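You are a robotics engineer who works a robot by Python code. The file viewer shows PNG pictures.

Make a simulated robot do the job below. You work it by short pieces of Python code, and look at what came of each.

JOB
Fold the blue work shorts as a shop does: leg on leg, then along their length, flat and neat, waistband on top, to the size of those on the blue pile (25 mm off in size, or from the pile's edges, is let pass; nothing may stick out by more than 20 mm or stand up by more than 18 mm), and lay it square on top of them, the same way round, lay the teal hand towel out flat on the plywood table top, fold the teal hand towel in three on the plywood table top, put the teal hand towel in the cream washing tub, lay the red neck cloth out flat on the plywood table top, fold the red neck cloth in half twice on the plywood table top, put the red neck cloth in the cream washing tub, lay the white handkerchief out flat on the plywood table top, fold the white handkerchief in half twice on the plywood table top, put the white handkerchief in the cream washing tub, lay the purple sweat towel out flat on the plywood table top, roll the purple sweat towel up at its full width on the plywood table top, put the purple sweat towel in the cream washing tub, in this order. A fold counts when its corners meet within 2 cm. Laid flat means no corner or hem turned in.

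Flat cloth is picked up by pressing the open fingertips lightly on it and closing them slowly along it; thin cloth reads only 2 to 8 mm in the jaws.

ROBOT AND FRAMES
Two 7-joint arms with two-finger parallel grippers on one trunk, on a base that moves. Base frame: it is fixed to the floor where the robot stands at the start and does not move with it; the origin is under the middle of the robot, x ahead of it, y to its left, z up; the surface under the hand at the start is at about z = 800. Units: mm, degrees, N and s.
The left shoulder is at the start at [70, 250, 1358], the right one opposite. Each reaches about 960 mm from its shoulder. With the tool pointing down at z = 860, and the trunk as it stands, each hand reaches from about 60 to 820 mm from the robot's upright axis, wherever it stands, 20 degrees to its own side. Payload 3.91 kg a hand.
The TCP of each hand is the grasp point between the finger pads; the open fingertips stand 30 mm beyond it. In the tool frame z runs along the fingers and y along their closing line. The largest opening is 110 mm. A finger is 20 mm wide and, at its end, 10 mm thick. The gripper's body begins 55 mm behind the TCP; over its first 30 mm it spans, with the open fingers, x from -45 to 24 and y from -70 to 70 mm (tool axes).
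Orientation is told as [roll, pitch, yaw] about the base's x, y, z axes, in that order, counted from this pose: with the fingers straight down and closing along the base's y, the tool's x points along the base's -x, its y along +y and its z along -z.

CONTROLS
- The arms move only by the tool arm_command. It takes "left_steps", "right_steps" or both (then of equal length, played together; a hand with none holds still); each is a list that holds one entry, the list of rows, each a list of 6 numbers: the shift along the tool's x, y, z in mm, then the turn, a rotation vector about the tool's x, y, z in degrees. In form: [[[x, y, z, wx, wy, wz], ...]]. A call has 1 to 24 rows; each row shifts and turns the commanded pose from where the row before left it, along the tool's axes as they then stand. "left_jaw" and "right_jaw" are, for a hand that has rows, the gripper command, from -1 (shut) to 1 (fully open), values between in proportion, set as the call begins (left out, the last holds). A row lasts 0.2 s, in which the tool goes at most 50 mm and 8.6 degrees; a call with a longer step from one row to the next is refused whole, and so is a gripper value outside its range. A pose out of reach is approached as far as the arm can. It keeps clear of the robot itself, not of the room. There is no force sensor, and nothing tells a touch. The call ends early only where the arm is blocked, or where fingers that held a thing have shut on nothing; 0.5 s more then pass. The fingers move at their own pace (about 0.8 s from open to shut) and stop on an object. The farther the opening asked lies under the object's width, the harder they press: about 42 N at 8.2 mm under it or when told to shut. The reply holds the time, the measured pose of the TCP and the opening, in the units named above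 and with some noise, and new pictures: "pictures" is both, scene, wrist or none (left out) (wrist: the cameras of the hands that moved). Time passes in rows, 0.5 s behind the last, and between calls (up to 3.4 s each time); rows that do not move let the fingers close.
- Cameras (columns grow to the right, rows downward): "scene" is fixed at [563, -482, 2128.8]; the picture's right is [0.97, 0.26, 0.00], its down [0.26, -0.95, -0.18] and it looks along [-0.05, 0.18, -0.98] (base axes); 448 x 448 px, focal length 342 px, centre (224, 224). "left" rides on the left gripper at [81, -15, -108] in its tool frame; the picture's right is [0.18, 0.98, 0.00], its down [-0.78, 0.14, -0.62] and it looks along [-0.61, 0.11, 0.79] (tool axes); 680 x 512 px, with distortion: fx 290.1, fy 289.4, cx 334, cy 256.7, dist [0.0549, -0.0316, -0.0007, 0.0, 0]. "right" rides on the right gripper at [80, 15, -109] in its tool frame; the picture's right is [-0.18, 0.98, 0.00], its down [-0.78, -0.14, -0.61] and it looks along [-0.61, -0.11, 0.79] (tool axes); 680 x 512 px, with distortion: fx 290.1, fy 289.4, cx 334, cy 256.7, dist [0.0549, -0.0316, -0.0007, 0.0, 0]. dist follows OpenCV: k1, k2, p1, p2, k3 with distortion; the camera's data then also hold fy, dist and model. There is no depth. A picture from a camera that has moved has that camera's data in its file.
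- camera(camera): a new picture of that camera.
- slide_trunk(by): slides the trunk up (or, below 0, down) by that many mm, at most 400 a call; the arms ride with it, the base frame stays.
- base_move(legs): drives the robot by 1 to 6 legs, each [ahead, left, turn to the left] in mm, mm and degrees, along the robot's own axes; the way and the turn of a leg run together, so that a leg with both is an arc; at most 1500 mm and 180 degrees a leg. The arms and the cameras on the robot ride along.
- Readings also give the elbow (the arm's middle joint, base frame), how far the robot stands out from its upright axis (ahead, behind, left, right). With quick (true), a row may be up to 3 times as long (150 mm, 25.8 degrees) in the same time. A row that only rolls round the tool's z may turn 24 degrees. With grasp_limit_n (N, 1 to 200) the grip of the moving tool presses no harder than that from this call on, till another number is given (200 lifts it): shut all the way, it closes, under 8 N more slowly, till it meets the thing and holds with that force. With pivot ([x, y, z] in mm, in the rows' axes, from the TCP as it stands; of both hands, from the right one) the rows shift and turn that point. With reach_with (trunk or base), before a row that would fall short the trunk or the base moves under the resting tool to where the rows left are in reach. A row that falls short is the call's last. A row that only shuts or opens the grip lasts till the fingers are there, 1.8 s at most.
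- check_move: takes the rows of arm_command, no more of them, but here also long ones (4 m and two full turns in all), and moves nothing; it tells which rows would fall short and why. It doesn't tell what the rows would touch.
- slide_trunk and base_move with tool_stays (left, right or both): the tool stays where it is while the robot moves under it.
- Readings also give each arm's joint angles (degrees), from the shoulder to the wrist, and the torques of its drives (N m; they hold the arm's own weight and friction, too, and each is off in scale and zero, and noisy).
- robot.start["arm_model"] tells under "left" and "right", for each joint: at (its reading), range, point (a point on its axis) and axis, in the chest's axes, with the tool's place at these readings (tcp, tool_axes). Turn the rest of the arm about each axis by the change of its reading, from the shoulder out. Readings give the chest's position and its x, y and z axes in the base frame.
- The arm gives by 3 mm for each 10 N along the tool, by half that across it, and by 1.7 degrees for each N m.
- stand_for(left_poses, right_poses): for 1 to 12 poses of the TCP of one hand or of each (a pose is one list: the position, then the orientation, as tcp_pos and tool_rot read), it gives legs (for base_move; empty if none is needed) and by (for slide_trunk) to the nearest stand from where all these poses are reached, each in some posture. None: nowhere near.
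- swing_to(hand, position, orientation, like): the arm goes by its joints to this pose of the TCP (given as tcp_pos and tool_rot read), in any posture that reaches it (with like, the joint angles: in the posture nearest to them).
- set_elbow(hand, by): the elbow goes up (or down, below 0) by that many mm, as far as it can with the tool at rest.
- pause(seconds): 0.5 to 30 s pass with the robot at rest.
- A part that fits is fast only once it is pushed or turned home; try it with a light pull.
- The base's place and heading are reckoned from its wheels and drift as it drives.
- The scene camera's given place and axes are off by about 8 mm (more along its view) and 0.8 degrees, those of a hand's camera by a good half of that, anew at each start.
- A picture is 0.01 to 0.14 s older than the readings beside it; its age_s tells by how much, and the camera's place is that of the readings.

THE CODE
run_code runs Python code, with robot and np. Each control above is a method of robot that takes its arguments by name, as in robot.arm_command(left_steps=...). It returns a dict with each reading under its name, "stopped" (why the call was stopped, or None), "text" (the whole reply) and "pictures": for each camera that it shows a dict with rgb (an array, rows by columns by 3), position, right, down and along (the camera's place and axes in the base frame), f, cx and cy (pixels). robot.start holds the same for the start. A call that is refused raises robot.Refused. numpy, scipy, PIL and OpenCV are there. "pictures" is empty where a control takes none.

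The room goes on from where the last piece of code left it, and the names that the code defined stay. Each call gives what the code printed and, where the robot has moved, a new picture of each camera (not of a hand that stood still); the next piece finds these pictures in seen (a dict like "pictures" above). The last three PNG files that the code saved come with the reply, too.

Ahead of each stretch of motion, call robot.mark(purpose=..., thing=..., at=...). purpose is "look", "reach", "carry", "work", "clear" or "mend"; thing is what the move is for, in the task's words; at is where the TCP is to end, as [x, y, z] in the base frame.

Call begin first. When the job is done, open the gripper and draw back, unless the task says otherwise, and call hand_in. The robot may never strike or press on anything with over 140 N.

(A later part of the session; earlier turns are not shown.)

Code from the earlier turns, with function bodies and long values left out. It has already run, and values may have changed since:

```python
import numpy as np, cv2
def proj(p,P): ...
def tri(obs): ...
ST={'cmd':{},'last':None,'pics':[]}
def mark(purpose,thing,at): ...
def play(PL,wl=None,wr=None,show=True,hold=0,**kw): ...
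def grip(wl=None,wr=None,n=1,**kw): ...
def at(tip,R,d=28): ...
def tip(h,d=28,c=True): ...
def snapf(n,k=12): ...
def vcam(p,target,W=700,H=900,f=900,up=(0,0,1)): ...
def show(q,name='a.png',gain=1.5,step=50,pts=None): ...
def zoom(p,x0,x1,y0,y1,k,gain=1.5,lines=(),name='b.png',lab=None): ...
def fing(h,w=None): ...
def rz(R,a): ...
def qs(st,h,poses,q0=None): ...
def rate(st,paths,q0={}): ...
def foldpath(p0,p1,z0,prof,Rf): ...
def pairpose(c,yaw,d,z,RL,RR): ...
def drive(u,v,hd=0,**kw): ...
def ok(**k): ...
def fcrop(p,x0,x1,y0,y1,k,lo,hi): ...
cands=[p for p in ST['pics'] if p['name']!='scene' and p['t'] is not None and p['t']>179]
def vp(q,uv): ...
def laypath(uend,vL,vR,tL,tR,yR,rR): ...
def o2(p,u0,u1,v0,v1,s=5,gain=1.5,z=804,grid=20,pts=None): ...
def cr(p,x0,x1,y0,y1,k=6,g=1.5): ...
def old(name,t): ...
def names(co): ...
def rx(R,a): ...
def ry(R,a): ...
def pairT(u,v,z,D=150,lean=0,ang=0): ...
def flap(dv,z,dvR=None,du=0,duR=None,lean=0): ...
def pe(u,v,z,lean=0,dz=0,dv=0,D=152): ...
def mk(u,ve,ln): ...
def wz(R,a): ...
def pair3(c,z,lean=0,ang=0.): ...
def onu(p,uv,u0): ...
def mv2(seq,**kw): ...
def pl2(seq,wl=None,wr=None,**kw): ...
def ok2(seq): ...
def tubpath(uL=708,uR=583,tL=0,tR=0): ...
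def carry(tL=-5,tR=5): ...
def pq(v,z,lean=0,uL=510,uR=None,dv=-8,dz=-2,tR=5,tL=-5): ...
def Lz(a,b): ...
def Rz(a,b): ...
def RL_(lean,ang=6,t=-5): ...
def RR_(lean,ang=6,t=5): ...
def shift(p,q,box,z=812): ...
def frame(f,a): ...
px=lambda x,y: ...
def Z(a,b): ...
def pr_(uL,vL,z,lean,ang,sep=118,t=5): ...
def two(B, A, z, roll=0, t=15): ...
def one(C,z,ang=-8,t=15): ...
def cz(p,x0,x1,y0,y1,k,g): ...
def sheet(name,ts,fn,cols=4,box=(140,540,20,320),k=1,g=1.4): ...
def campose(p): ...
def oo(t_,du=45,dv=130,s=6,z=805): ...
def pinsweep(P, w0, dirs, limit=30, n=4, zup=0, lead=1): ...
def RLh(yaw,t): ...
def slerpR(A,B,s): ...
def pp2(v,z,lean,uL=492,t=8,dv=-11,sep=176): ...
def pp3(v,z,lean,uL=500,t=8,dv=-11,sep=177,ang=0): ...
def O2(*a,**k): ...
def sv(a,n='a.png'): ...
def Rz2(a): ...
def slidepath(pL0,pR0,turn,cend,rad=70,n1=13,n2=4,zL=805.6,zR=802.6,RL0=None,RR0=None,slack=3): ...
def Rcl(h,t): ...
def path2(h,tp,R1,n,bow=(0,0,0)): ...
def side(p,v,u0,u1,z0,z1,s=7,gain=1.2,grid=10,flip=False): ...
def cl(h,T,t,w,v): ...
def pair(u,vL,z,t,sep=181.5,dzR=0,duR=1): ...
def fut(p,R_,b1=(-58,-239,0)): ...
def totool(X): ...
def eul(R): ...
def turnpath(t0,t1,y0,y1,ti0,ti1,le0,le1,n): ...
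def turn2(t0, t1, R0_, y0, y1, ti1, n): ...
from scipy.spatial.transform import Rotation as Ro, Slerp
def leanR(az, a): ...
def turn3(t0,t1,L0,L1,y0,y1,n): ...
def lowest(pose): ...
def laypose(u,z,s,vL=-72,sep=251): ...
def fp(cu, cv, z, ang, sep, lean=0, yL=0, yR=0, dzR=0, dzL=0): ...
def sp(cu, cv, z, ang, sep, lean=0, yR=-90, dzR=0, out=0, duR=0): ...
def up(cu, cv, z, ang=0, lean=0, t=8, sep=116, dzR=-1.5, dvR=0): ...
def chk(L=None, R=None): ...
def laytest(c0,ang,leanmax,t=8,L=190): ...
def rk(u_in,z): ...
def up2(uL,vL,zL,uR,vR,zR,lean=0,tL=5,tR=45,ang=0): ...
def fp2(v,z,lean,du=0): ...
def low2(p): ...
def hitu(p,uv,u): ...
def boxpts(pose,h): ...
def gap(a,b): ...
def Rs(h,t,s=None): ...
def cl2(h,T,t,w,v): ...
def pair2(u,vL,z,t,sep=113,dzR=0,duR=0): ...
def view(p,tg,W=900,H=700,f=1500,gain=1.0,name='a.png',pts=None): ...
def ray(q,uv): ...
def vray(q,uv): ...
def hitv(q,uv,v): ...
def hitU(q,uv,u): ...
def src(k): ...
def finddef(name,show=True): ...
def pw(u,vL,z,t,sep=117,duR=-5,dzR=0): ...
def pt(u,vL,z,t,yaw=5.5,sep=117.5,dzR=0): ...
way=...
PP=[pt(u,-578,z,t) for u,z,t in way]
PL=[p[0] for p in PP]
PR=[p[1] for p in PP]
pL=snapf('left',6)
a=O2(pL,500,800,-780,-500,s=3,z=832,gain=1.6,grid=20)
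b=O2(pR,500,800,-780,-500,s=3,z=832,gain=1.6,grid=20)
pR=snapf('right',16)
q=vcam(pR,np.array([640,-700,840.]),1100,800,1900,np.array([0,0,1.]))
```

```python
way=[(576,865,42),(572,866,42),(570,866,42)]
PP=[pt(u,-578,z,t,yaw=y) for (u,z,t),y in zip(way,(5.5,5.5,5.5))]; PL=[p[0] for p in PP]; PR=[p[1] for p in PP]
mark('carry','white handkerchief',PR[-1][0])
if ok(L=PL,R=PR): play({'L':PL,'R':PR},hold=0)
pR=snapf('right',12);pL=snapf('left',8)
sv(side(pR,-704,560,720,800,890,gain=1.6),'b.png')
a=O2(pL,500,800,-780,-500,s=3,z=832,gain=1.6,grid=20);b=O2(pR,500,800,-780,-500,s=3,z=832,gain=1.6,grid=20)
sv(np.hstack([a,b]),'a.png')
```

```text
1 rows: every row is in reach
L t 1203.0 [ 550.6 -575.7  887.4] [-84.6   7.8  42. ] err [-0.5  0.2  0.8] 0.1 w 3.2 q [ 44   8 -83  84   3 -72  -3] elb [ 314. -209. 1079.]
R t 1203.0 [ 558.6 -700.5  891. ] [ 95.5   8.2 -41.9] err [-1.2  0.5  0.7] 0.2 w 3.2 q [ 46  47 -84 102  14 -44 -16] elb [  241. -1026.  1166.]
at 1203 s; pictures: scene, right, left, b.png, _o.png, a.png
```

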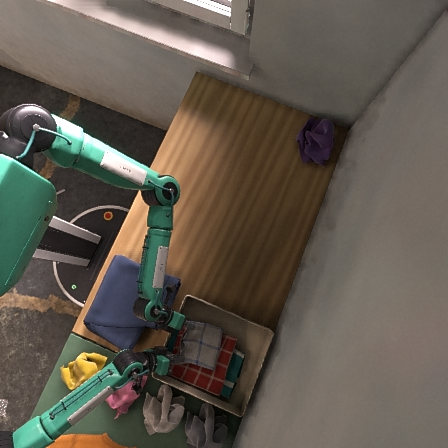

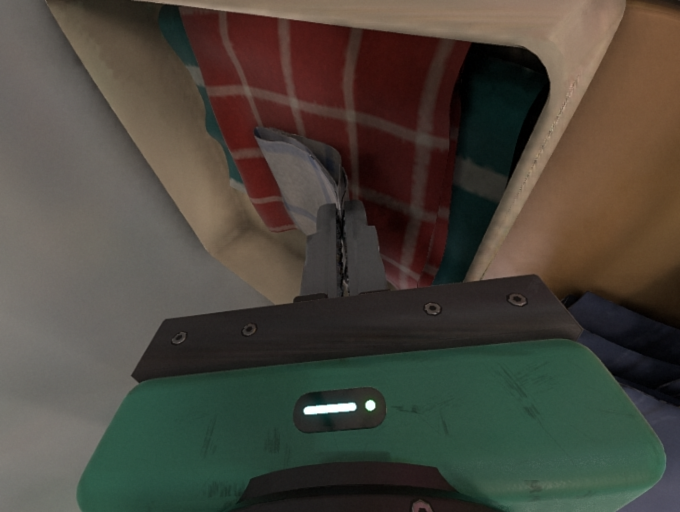

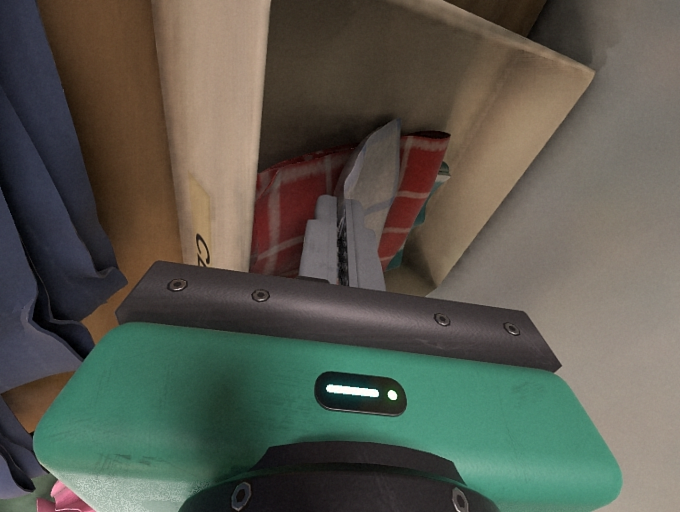

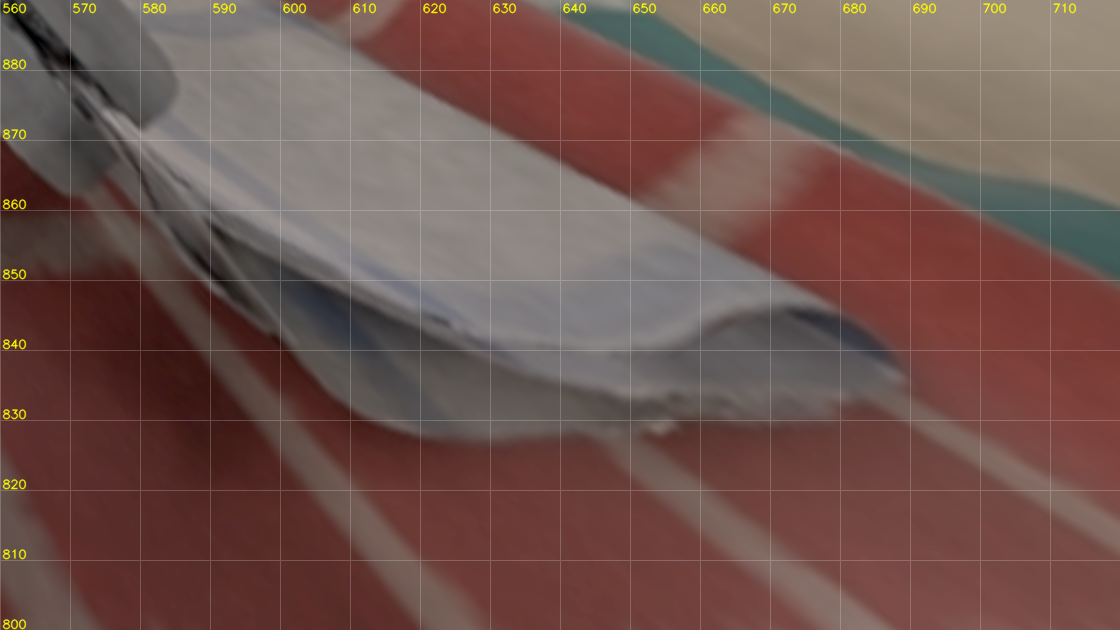

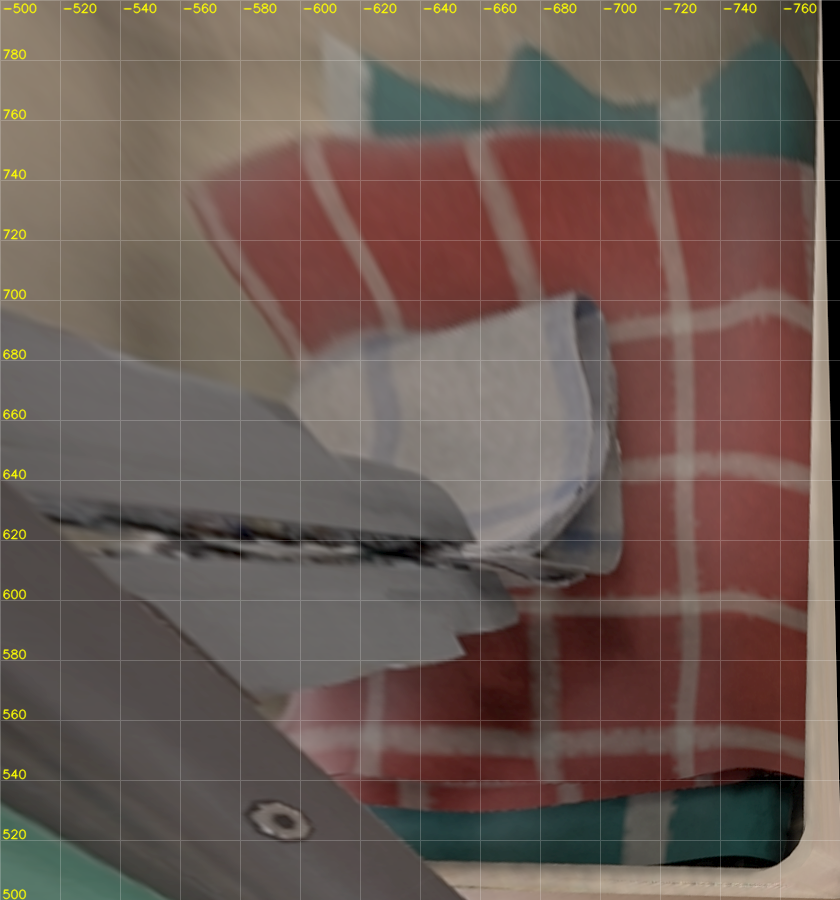

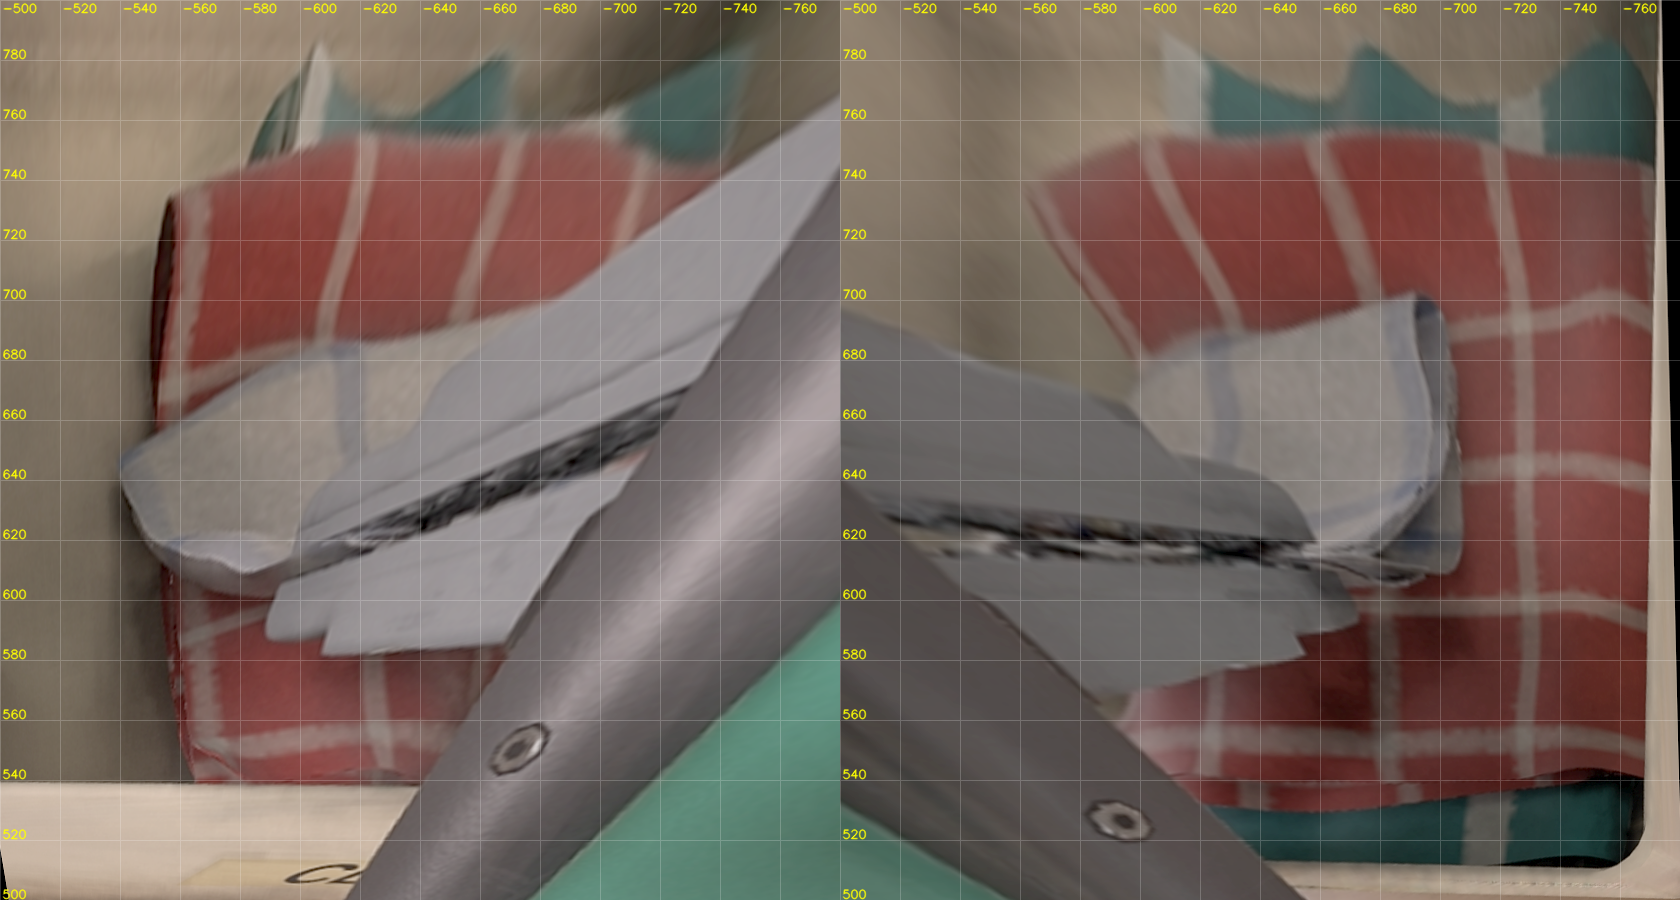

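```python
print(finddef('old')[-1][1])
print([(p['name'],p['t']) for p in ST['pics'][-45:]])
cands=[p for p in ST['pics'] if p['name']=='right' and 1177<p['t']<1182]
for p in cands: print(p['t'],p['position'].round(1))
pA=[p for p in cands if 1178<p['t']<1179][-1]
qA=vcam(pA,np.array([138,-280,812.]),1100,700,2400,np.array([0,0,1.]))
for n,uv,v in (('A',(650,255),-293),('C',(805,400),-291),('D',(700,597),-298),('B',(520,450),-284)):
    print(n,hitv(qA,uv,v).round(1),hitv(qA,uv,v+3).round(1),hitv(qA,uv,v-3).round(1))
pR=snapf('right',20)
q=vcam(pR,np.array([570,-703,878.]),900,800,3500,np.array([0,0,1.])); show(q,'/tmp/a.png',gain=2.2)
```

```text
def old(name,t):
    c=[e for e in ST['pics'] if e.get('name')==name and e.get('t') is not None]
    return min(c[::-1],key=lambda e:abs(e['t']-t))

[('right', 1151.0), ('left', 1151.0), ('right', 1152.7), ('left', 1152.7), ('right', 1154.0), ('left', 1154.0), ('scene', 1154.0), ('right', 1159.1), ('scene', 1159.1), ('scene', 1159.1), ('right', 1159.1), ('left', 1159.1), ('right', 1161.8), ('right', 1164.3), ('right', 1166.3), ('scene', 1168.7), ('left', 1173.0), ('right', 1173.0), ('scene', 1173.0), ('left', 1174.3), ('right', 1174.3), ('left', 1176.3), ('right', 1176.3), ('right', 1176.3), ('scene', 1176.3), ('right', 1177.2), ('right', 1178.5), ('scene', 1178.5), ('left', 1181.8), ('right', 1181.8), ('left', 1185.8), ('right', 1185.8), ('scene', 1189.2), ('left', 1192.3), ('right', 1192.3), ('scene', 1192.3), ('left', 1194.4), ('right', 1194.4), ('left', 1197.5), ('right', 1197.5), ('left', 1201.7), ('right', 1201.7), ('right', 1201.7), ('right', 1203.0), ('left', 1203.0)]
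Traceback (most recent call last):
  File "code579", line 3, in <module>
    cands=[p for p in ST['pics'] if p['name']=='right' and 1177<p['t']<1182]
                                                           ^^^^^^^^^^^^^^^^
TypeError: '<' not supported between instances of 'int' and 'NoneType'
at 1203 s; pictures: none, as the robot has not moved
```

```python
pA=old('right',1178.5)
qA=vcam(pA,np.array([138,-280,812.]),1100,700,2400,np.array([0,0,1.]))
for n,uv,v in (('A',(650,255),-293),('C',(805,400),-291),('D',(700,597),-298),('B',(520,450),-284)):
    print(n,hitv(qA,uv,v).round(1),hitv(qA,uv,v+3).round(1),hitv(qA,uv,v-3).round(1))
pR=snapf('right',20)
q=vcam(pR,np.array([570,-703,878.]),900,800,3500,np.array([0,0,1.])); show(q,'/tmp/a.png',gain=2.2)
```

```text
A [ 131.8 -293.   818.7] [ 135.6 -290.   818.5] [ 128. -296.  819.]
C [ 150.7 -291.   808.5] [ 155.  -288.   807.9] [ 146.3 -294.   809.1]
D [ 130.2 -298.   799.4] [ 134.2 -295.   798.4] [ 126.2 -301.   800.4]
B [ 130.6 -284.   806.6] [ 134. -281.  806.] [ 127.2 -287.   807.2]
at 1203 s; pictures: a.png
```

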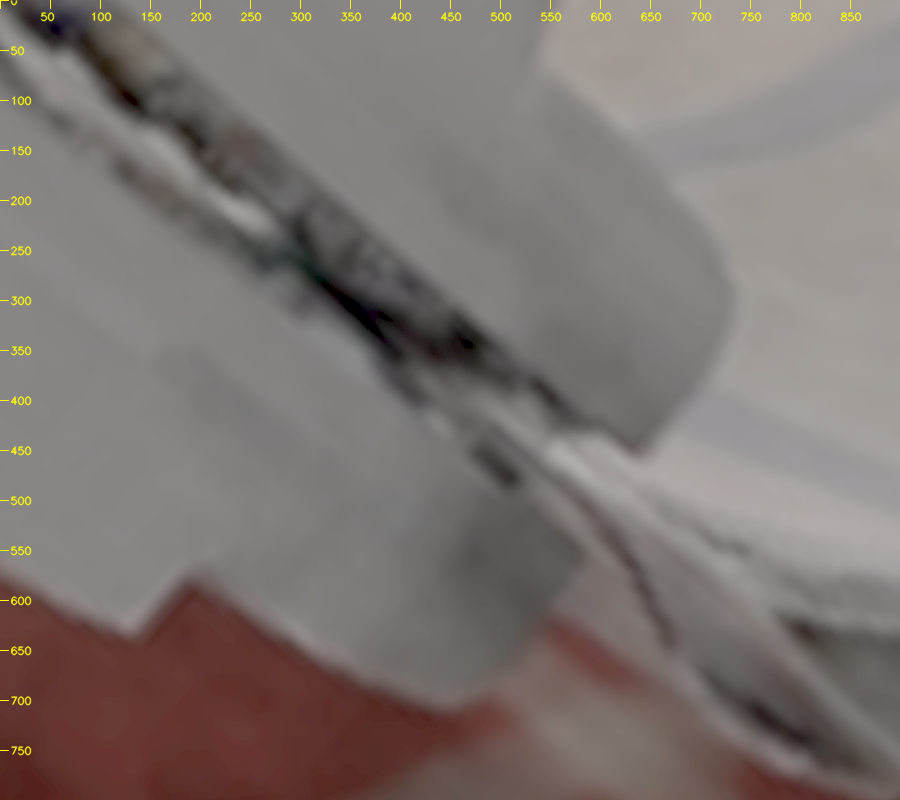

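```python
pL=ST['left'];pR=ST['right']
print(pL['position'].round(1),pR['position'].round(1))
def line(p,u): o=p['position']; return o[[0,2]],np.array([u,832])-o[[0,2]]
for (pa,ua),(pb,ub) in (((pL,539),(pR,511.5)),((pL,539),(old('right',1197.5),506)),((pL,539),(old('left',1192.3),488.5))):
    o1,d1=line(pa,ua);o2_,d2=line(pb,ub)
    s=np.linalg.solve(np.array([d1,-d2]).T,o2_-o1);print((o1+d1*s[0]).round(1))
print(tip('L').round(1),tip('R').round(1))
```

```text
[ 462.  -487.3  953. ] [ 493.2 -804.4  959.4]
[503.5 887.9]
[504.3 886.5]
[506.2 883.5]
[ 570. -578.  866.] [ 577.9 -695.3  869.7]
at 1203 s; pictures: none, as the robot has not moved
```

```python
M=Ro.from_euler('z',5.5,degrees=True).as_matrix()
PL=[at((u,-578.3,z),M@Rs('L',t)) for u,z,t in ((569,865,41),(567,863,40),(566,861,39),(565,860,38))]
PR=[at((u,-695.0,z),M@Rs('R',t)) for u,z,t in ((576,865,41),(573,859,40),(570,854,39),(568,852,38))]
if ok(L=PL,R=PR): play({'L':PL,'R':PR},hold=0)
pR=snapf('right',12);pL=snapf('left',8)
sv(side(pR,-704,550,710,800,890,gain=1.6),'b.png')
a=O2(pL,500,800,-780,-500,s=3,z=832,gain=1.6,grid=20);b=O2(pR,500,800,-780,-500,s=3,z=832,gain=1.6,grid=20)
sv(np.hstack([a,b]),'a.png')
```

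```text
1 rows: every row is in reach
L t 1204.3 [ 546.3 -575.7  883.1] [-84.8   7.6  38.1] err [-1.3  0.3  1.3] 0.3 w 3.2 q [ 44   8 -83  84   8 -72  -4] elb [ 317. -208. 1082.]
R t 1204.3 [ 549.6 -699.3  874.4] [ 95.6   7.9 -38. ] err [-1.8  1.2  0.6] 0.1 w 3.2 q [ 47  46 -87 100  18 -44 -17] elb [  248. -1022.  1168.]
at 1204 s; pictures: scene, right, left, b.png, _o.png, a.png
```

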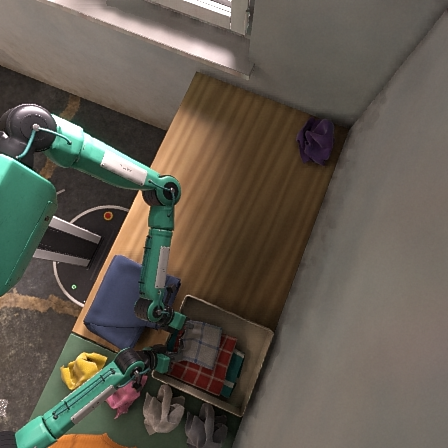

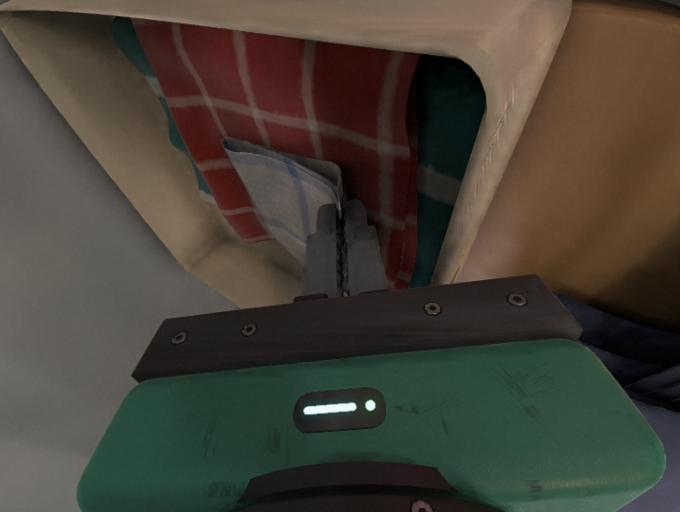

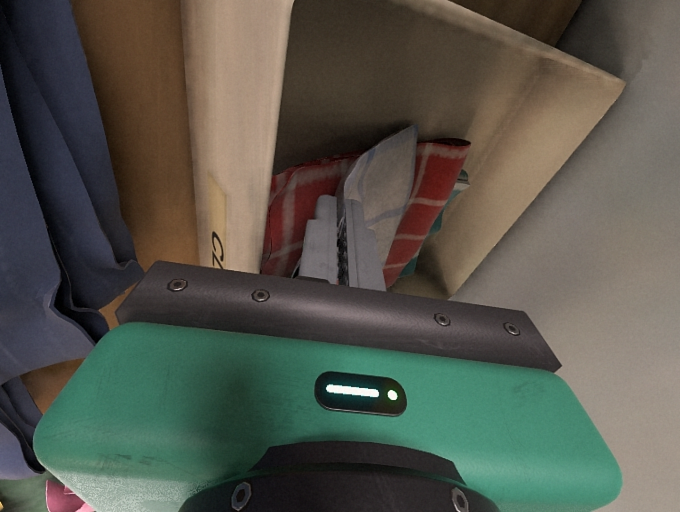

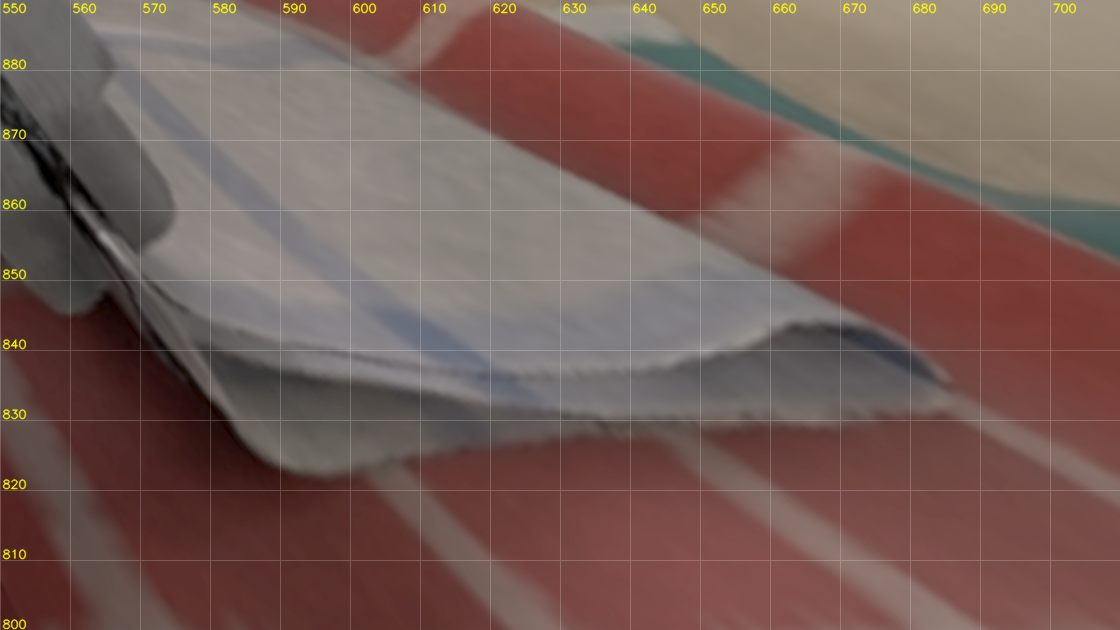

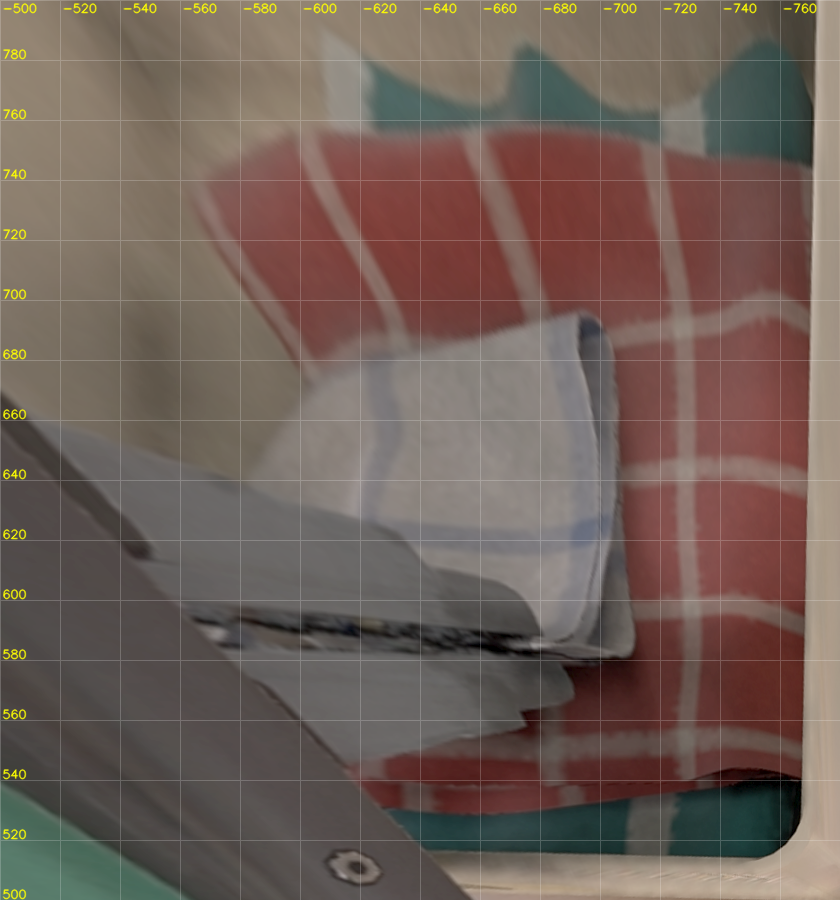

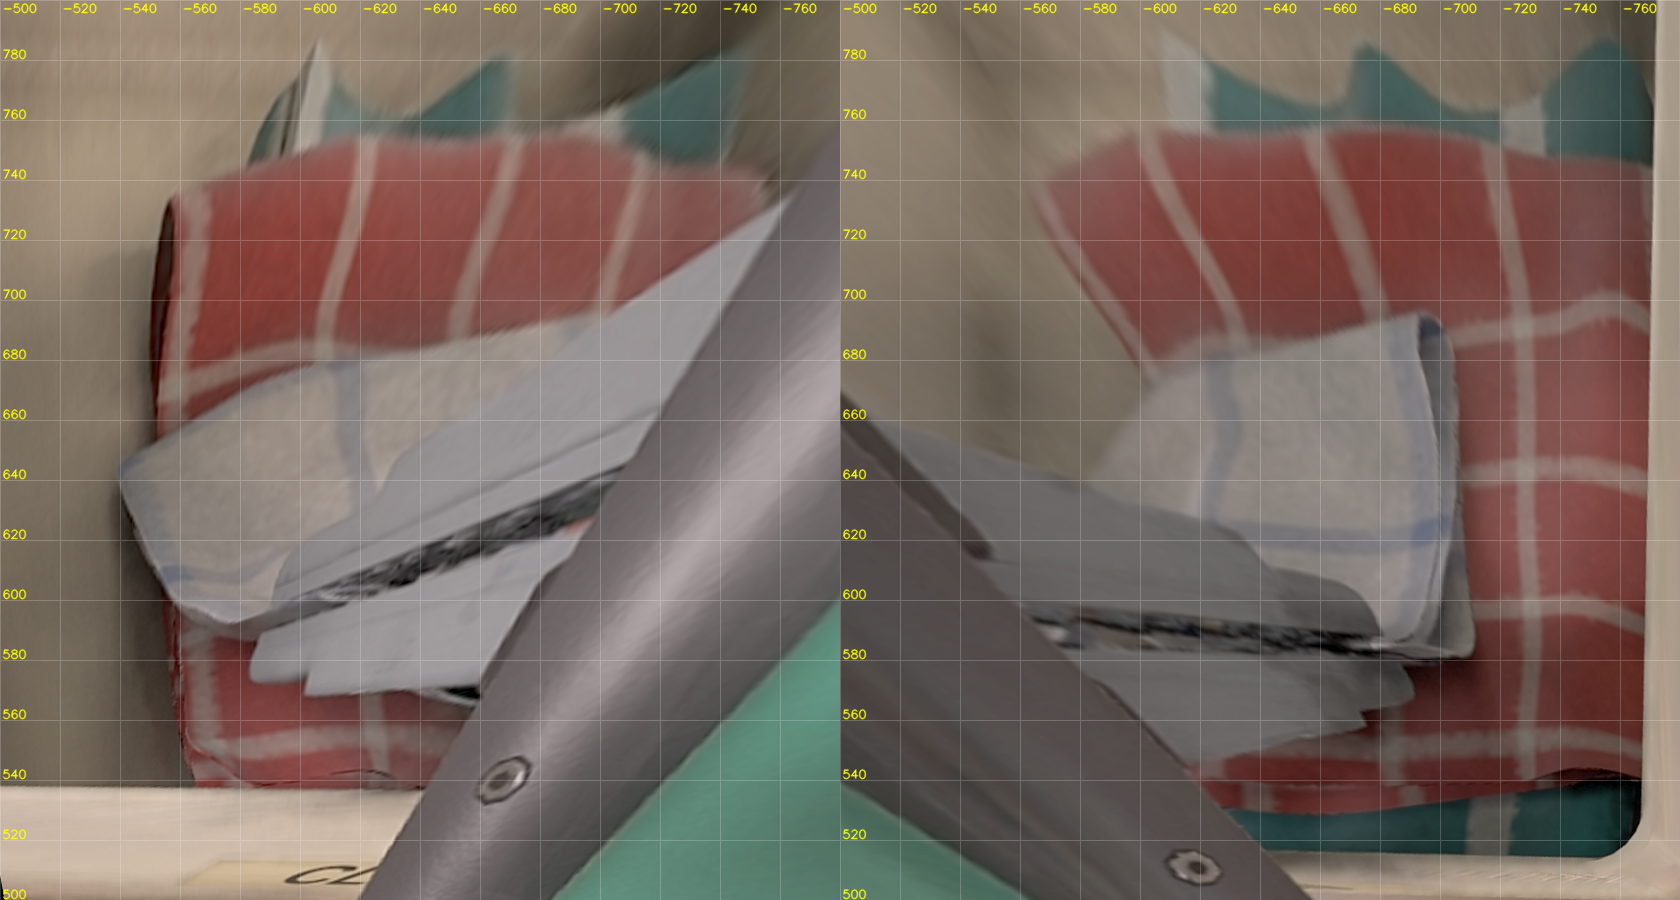

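```python
mark('clear','white handkerchief',(520,-700,960))
grip(wl=17,wr=16,n=1)
cL,cR=ST['cmd']['L'],ST['cmd']['R']
def back(c,d,dz=0): return (c[0]-d*c[1][:,2]+np.array([0,0,dz]),c[1])
PL=[back(cL,d,dz) for d,dz in ((5,0),(13,0.5),(22,1),(32,2),(42,5),(50,14),(54,30))]
PR=[back(cR,d,dz) for d,dz in ((5,0),(13,0.5),(22,1),(32,2),(42,5),(50,14),(54,30))]
if ok(L=PL,R=PR): play({'L':PL,'R':PR},hold=1)
pR=snapf('right',12);pL=snapf('left',8)
a=O2(pL,490,730,-760,-520,s=4,z=832,gain=1.6,grid=20);b=O2(pR,490,730,-760,-520,s=4,z=832,gain=1.6,grid=20)
sv(np.hstack([a,b]),'a.png')
```

```text
L t 1204.9 [ 547.3 -575.4  882.9] [-84.5   8.3  38.1] err [-0.3  0.7  1.1] 0.3 w 17.0 q [ 44   9 -83  84   8 -72  -4] elb [ 317. -207. 1081.]
R t 1204.9 [ 550.4 -699.1  874. ] [ 95.6   8.  -37.9] err [-1.   1.4  0.2] 0.1 w 16.3 q [ 48  46 -87 100  18 -44 -17] elb [  248. -1022.  1168.]
2 rows: every row is in reach
L t 1206.7 [ 513.5 -571.4  955. ] [-84.5   8.1  38.1] err [-0.7  0.4  1. ] 0.2 w 17.0 q [ 46  11 -81  98  10 -83  -5] elb [ 323. -191. 1091.]
R t 1206.7 [ 517.4 -710.6  946.2] [ 95.6   8.  -37.9] err [-1.9  0.5  0.2] 0.1 w 16.0 q [ 50  54 -85 114  22 -51 -18] elb [  229. -1057.  1203.]
at 1207 s; pictures: scene, right, left, _o.png, a.png
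```

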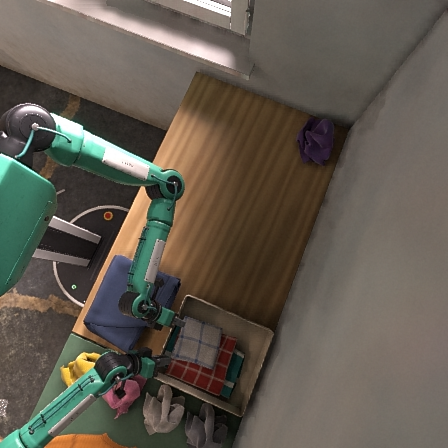

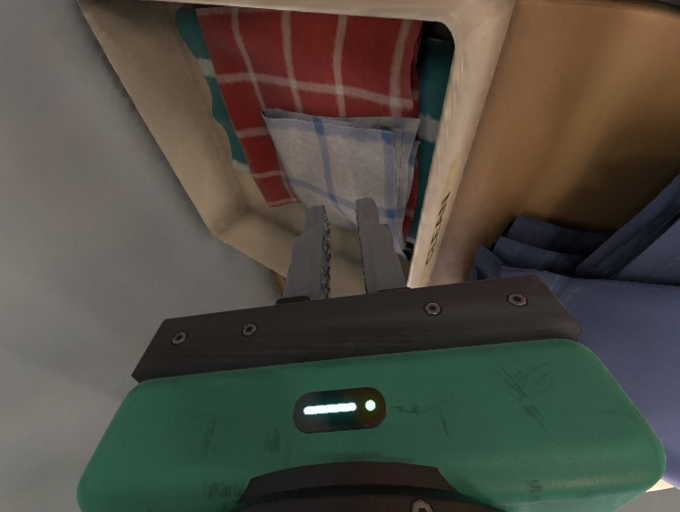

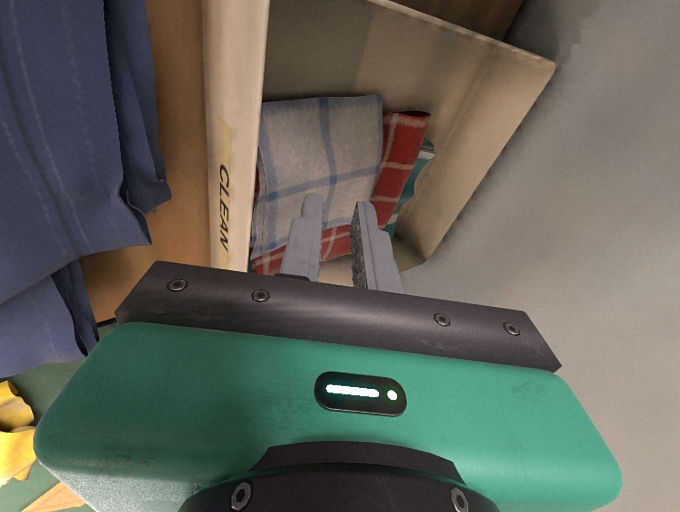

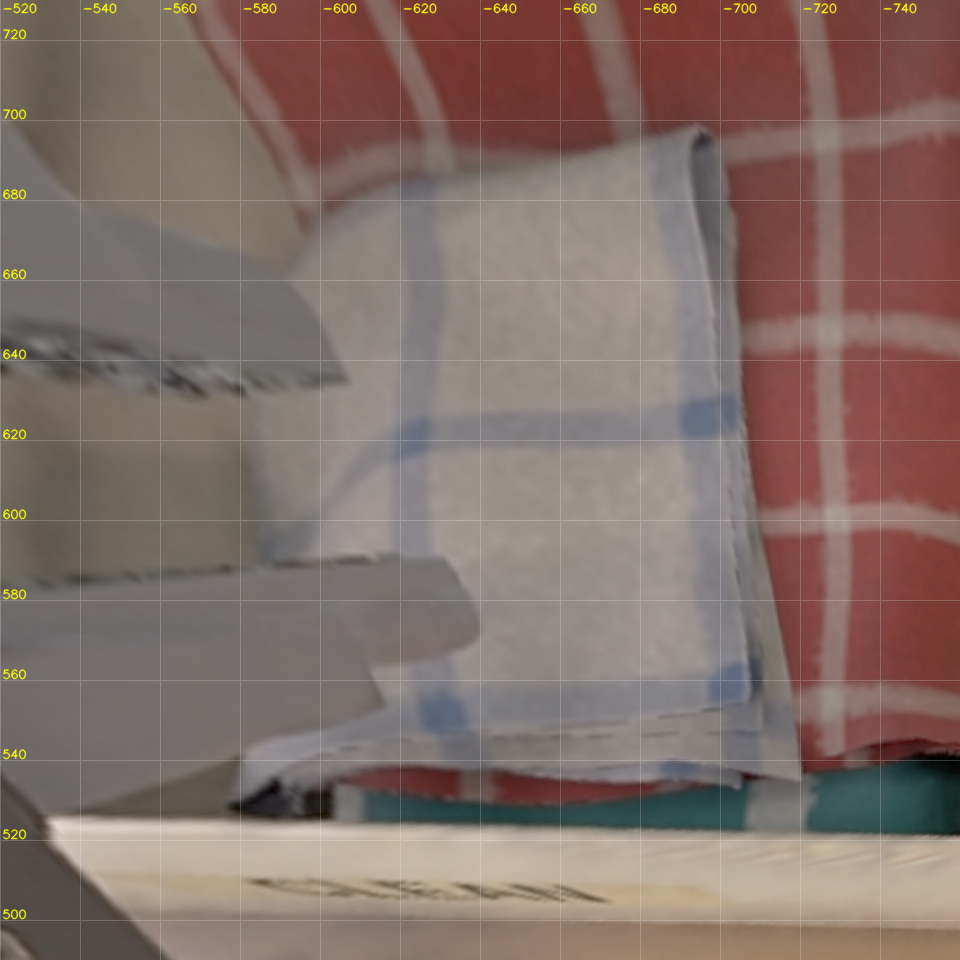

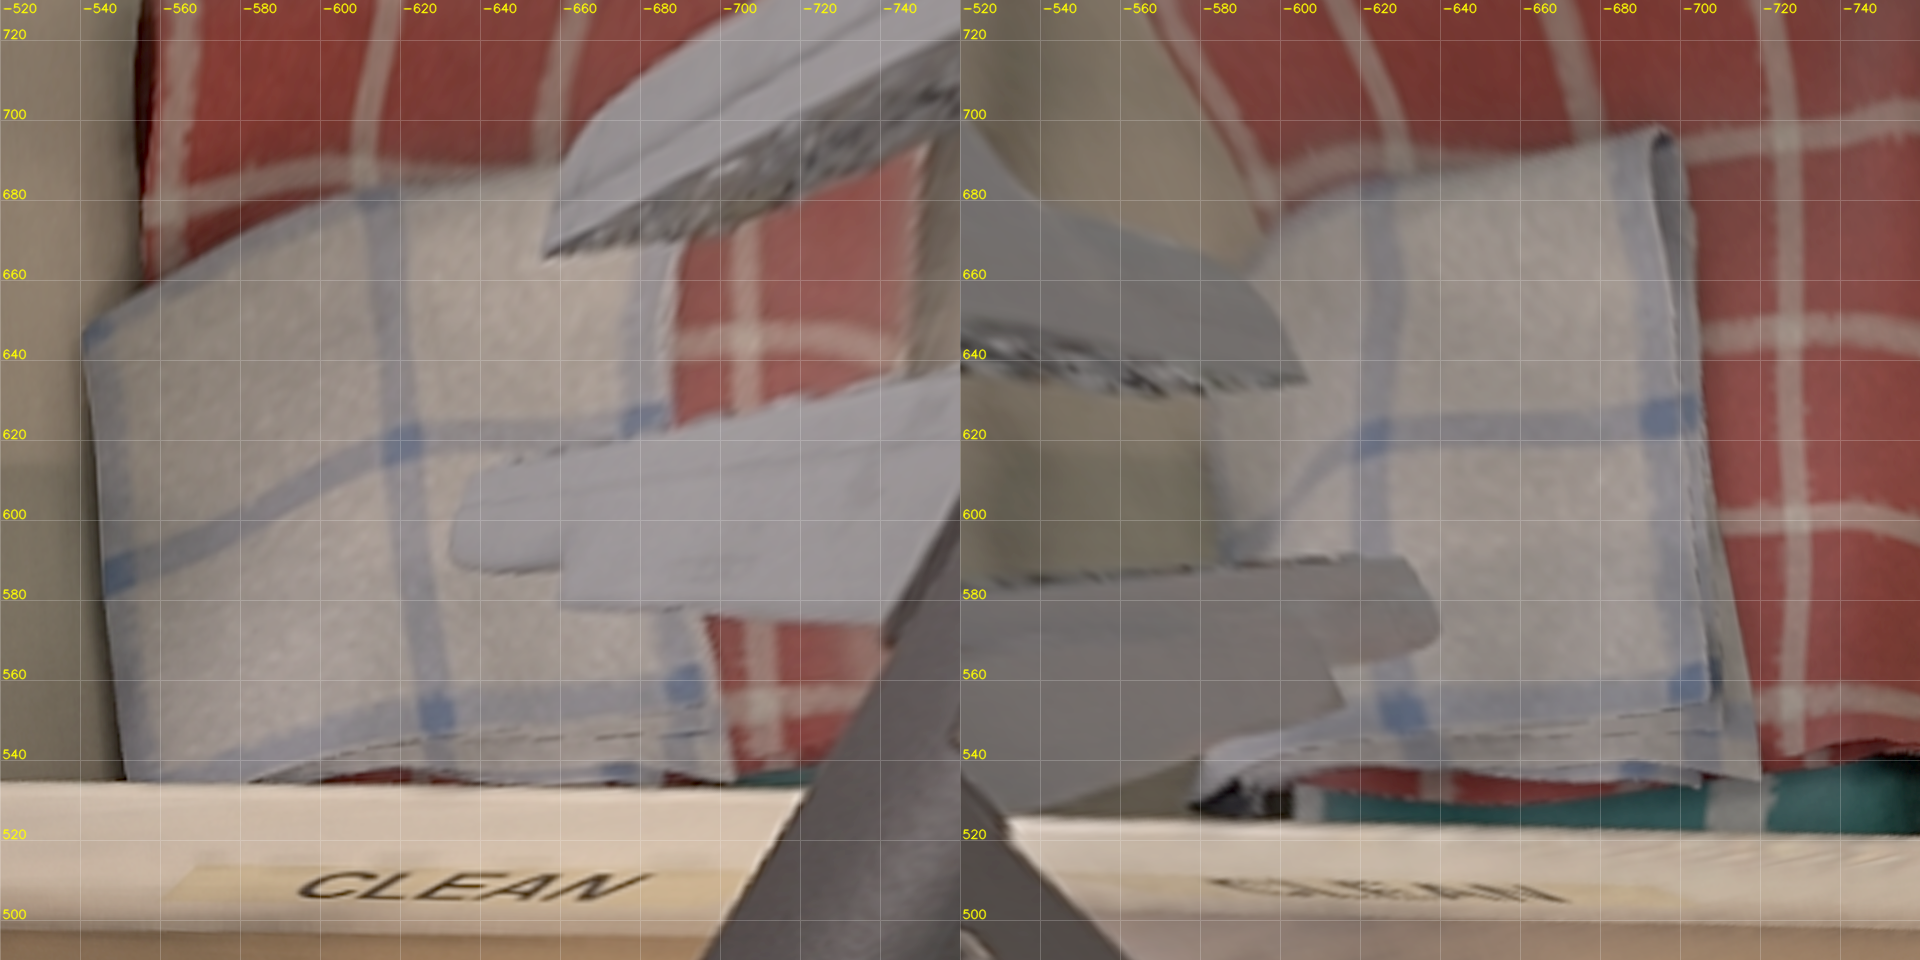

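```python
pR=snapf('right',24);pL=snapf('left',24)
a=O2(pL,520,580,-730,-660,s=13,z=832,gain=2.0,grid=10);b=O2(pR,520,580,-740,-670,s=13,z=832,gain=2.0,grid=10)
sv(np.hstack([a,b]),'a.png')
def tri_o(obs,z=832):
    return tri([(p,proj(p,np.array([u,v,z],float))) for p,(u,v) in obs])
for n,l,r in (('A',(553.5,-696),(554,-707)),('C',(547,-697),(547,-711)),('D',(534.5,-704),(535,-720)),('B',(533,-687),(533,-705)),('redX',(555,-708),(556,-727)),('redX2',(645,-706),(647,-727))):
    print(n,tri_o([(pL,l),(pR,r)]))
```

```text
A (array([ 557.6, -703.2,  825.4]), [0.1, 0.1])
C (array([ 551.6, -706.2,  823.5]), [0.5, 0.5])
D (array([ 539.4, -715. ,  822.3]), [0.3, 0.3])
B (array([ 538.2, -698.4,  821. ]), [0.7, 0.7])
redX (array([ 562.4, -721.6,  820.3]), [0.2, 0.2])
redX2 (array([ 659.7, -721.1,  819.1]), [0.2, 0.2])
at 1207 s; pictures: _o.png, a.png
```

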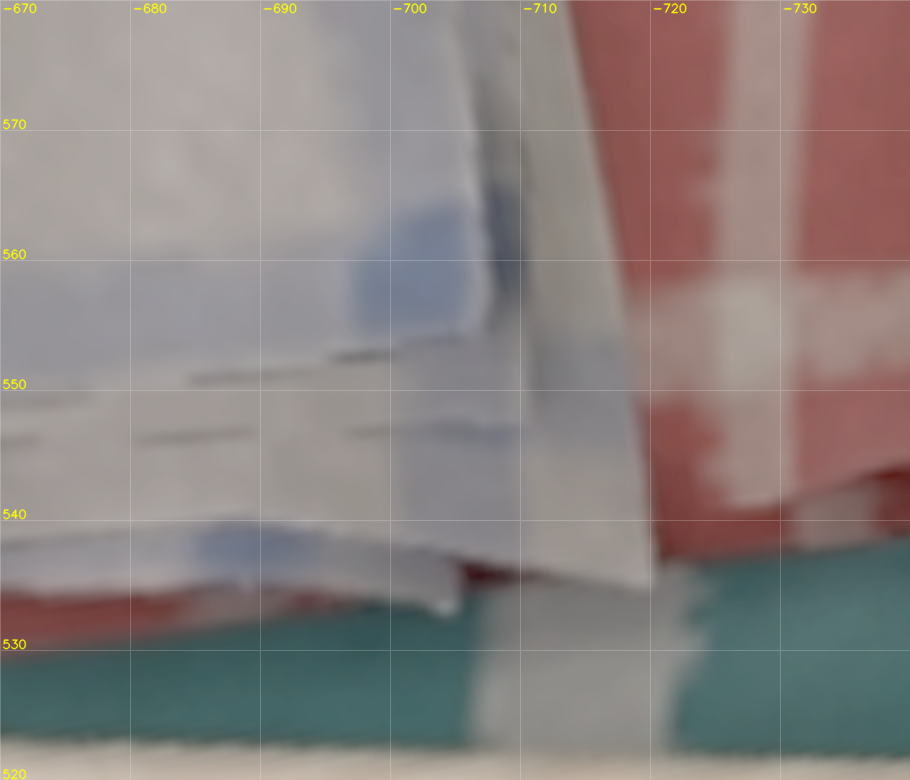

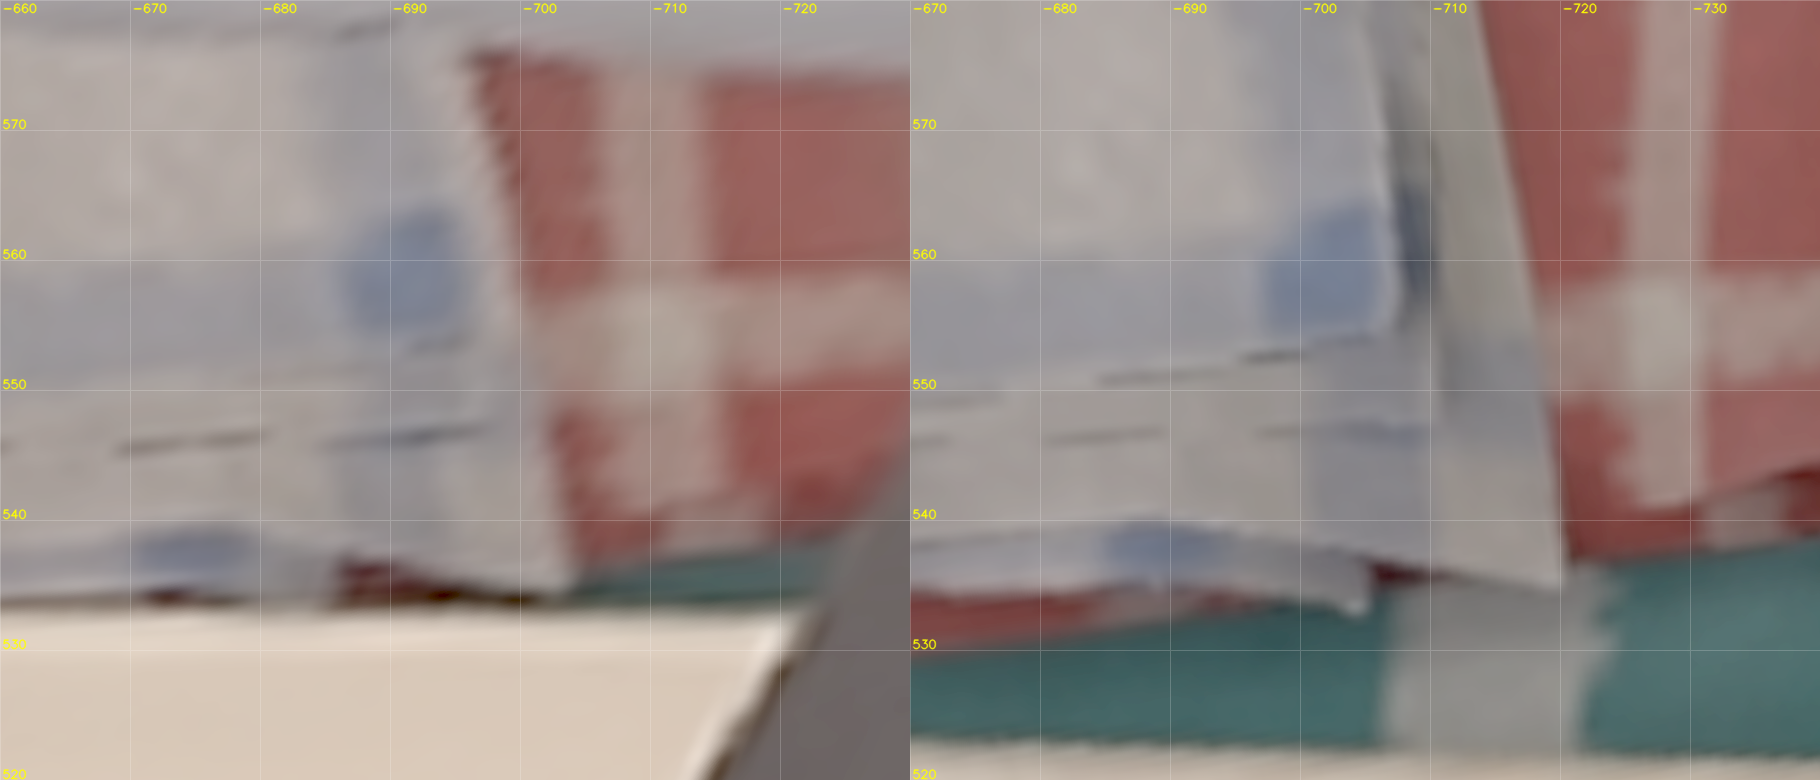

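```python
Rv=Ro.from_euler('z',5,degrees=True).as_matrix()@Rcl('R',4)
mark('mend','white handkerchief top corner',at((582,-692,840),Rv)[0])
PR=path2('R',(583,-692,846),Rv,8,bow=(12,0,14))
print([round(gap(ST['cmd']['L'],b)) for b in PR],[(b[0]+28*b[1][:,2]).round().tolist() for b in PR])
if ok(R=PR): play({'R':PR},None,1,hold=1,grasp_limit_n=20)
pR=snapf('right',10);pL=snapf('left',10)
a=O2(pL,510,650,-760,-630,s=7,z=828,gain=1.8,grid=10);b=O2(pR,510,650,-760,-630,s=7,z=832,gain=1.8,grid=10)
sv(np.hstack([a,b]),'a.png')
```

```text
[64, 63, 62, 59, 56, 53, 50, 50] [[544.0, -704.0, 922.0], [553.0, -703.0, 917.0], [563.0, -701.0, 910.0], [571.0, -699.0, 899.0], [578.0, -697.0, 886.0], [581.0, -695.0, 871.0], [583.0, -693.0, 857.0], [583.0, -692.0, 846.0]]
5 rows: every row is in reach
R t 1209.5 [ 581.1 -692.2  874.6] [95.1  0.1 -4.2] err [ 0.1 -0.   0.7] 0.2 w 0.0 q [ 61  34 -90  82  64 -68 -42] elb [ 333. -953. 1196.]
at 1210 s; pictures: scene, right, _o.png, a.png
```

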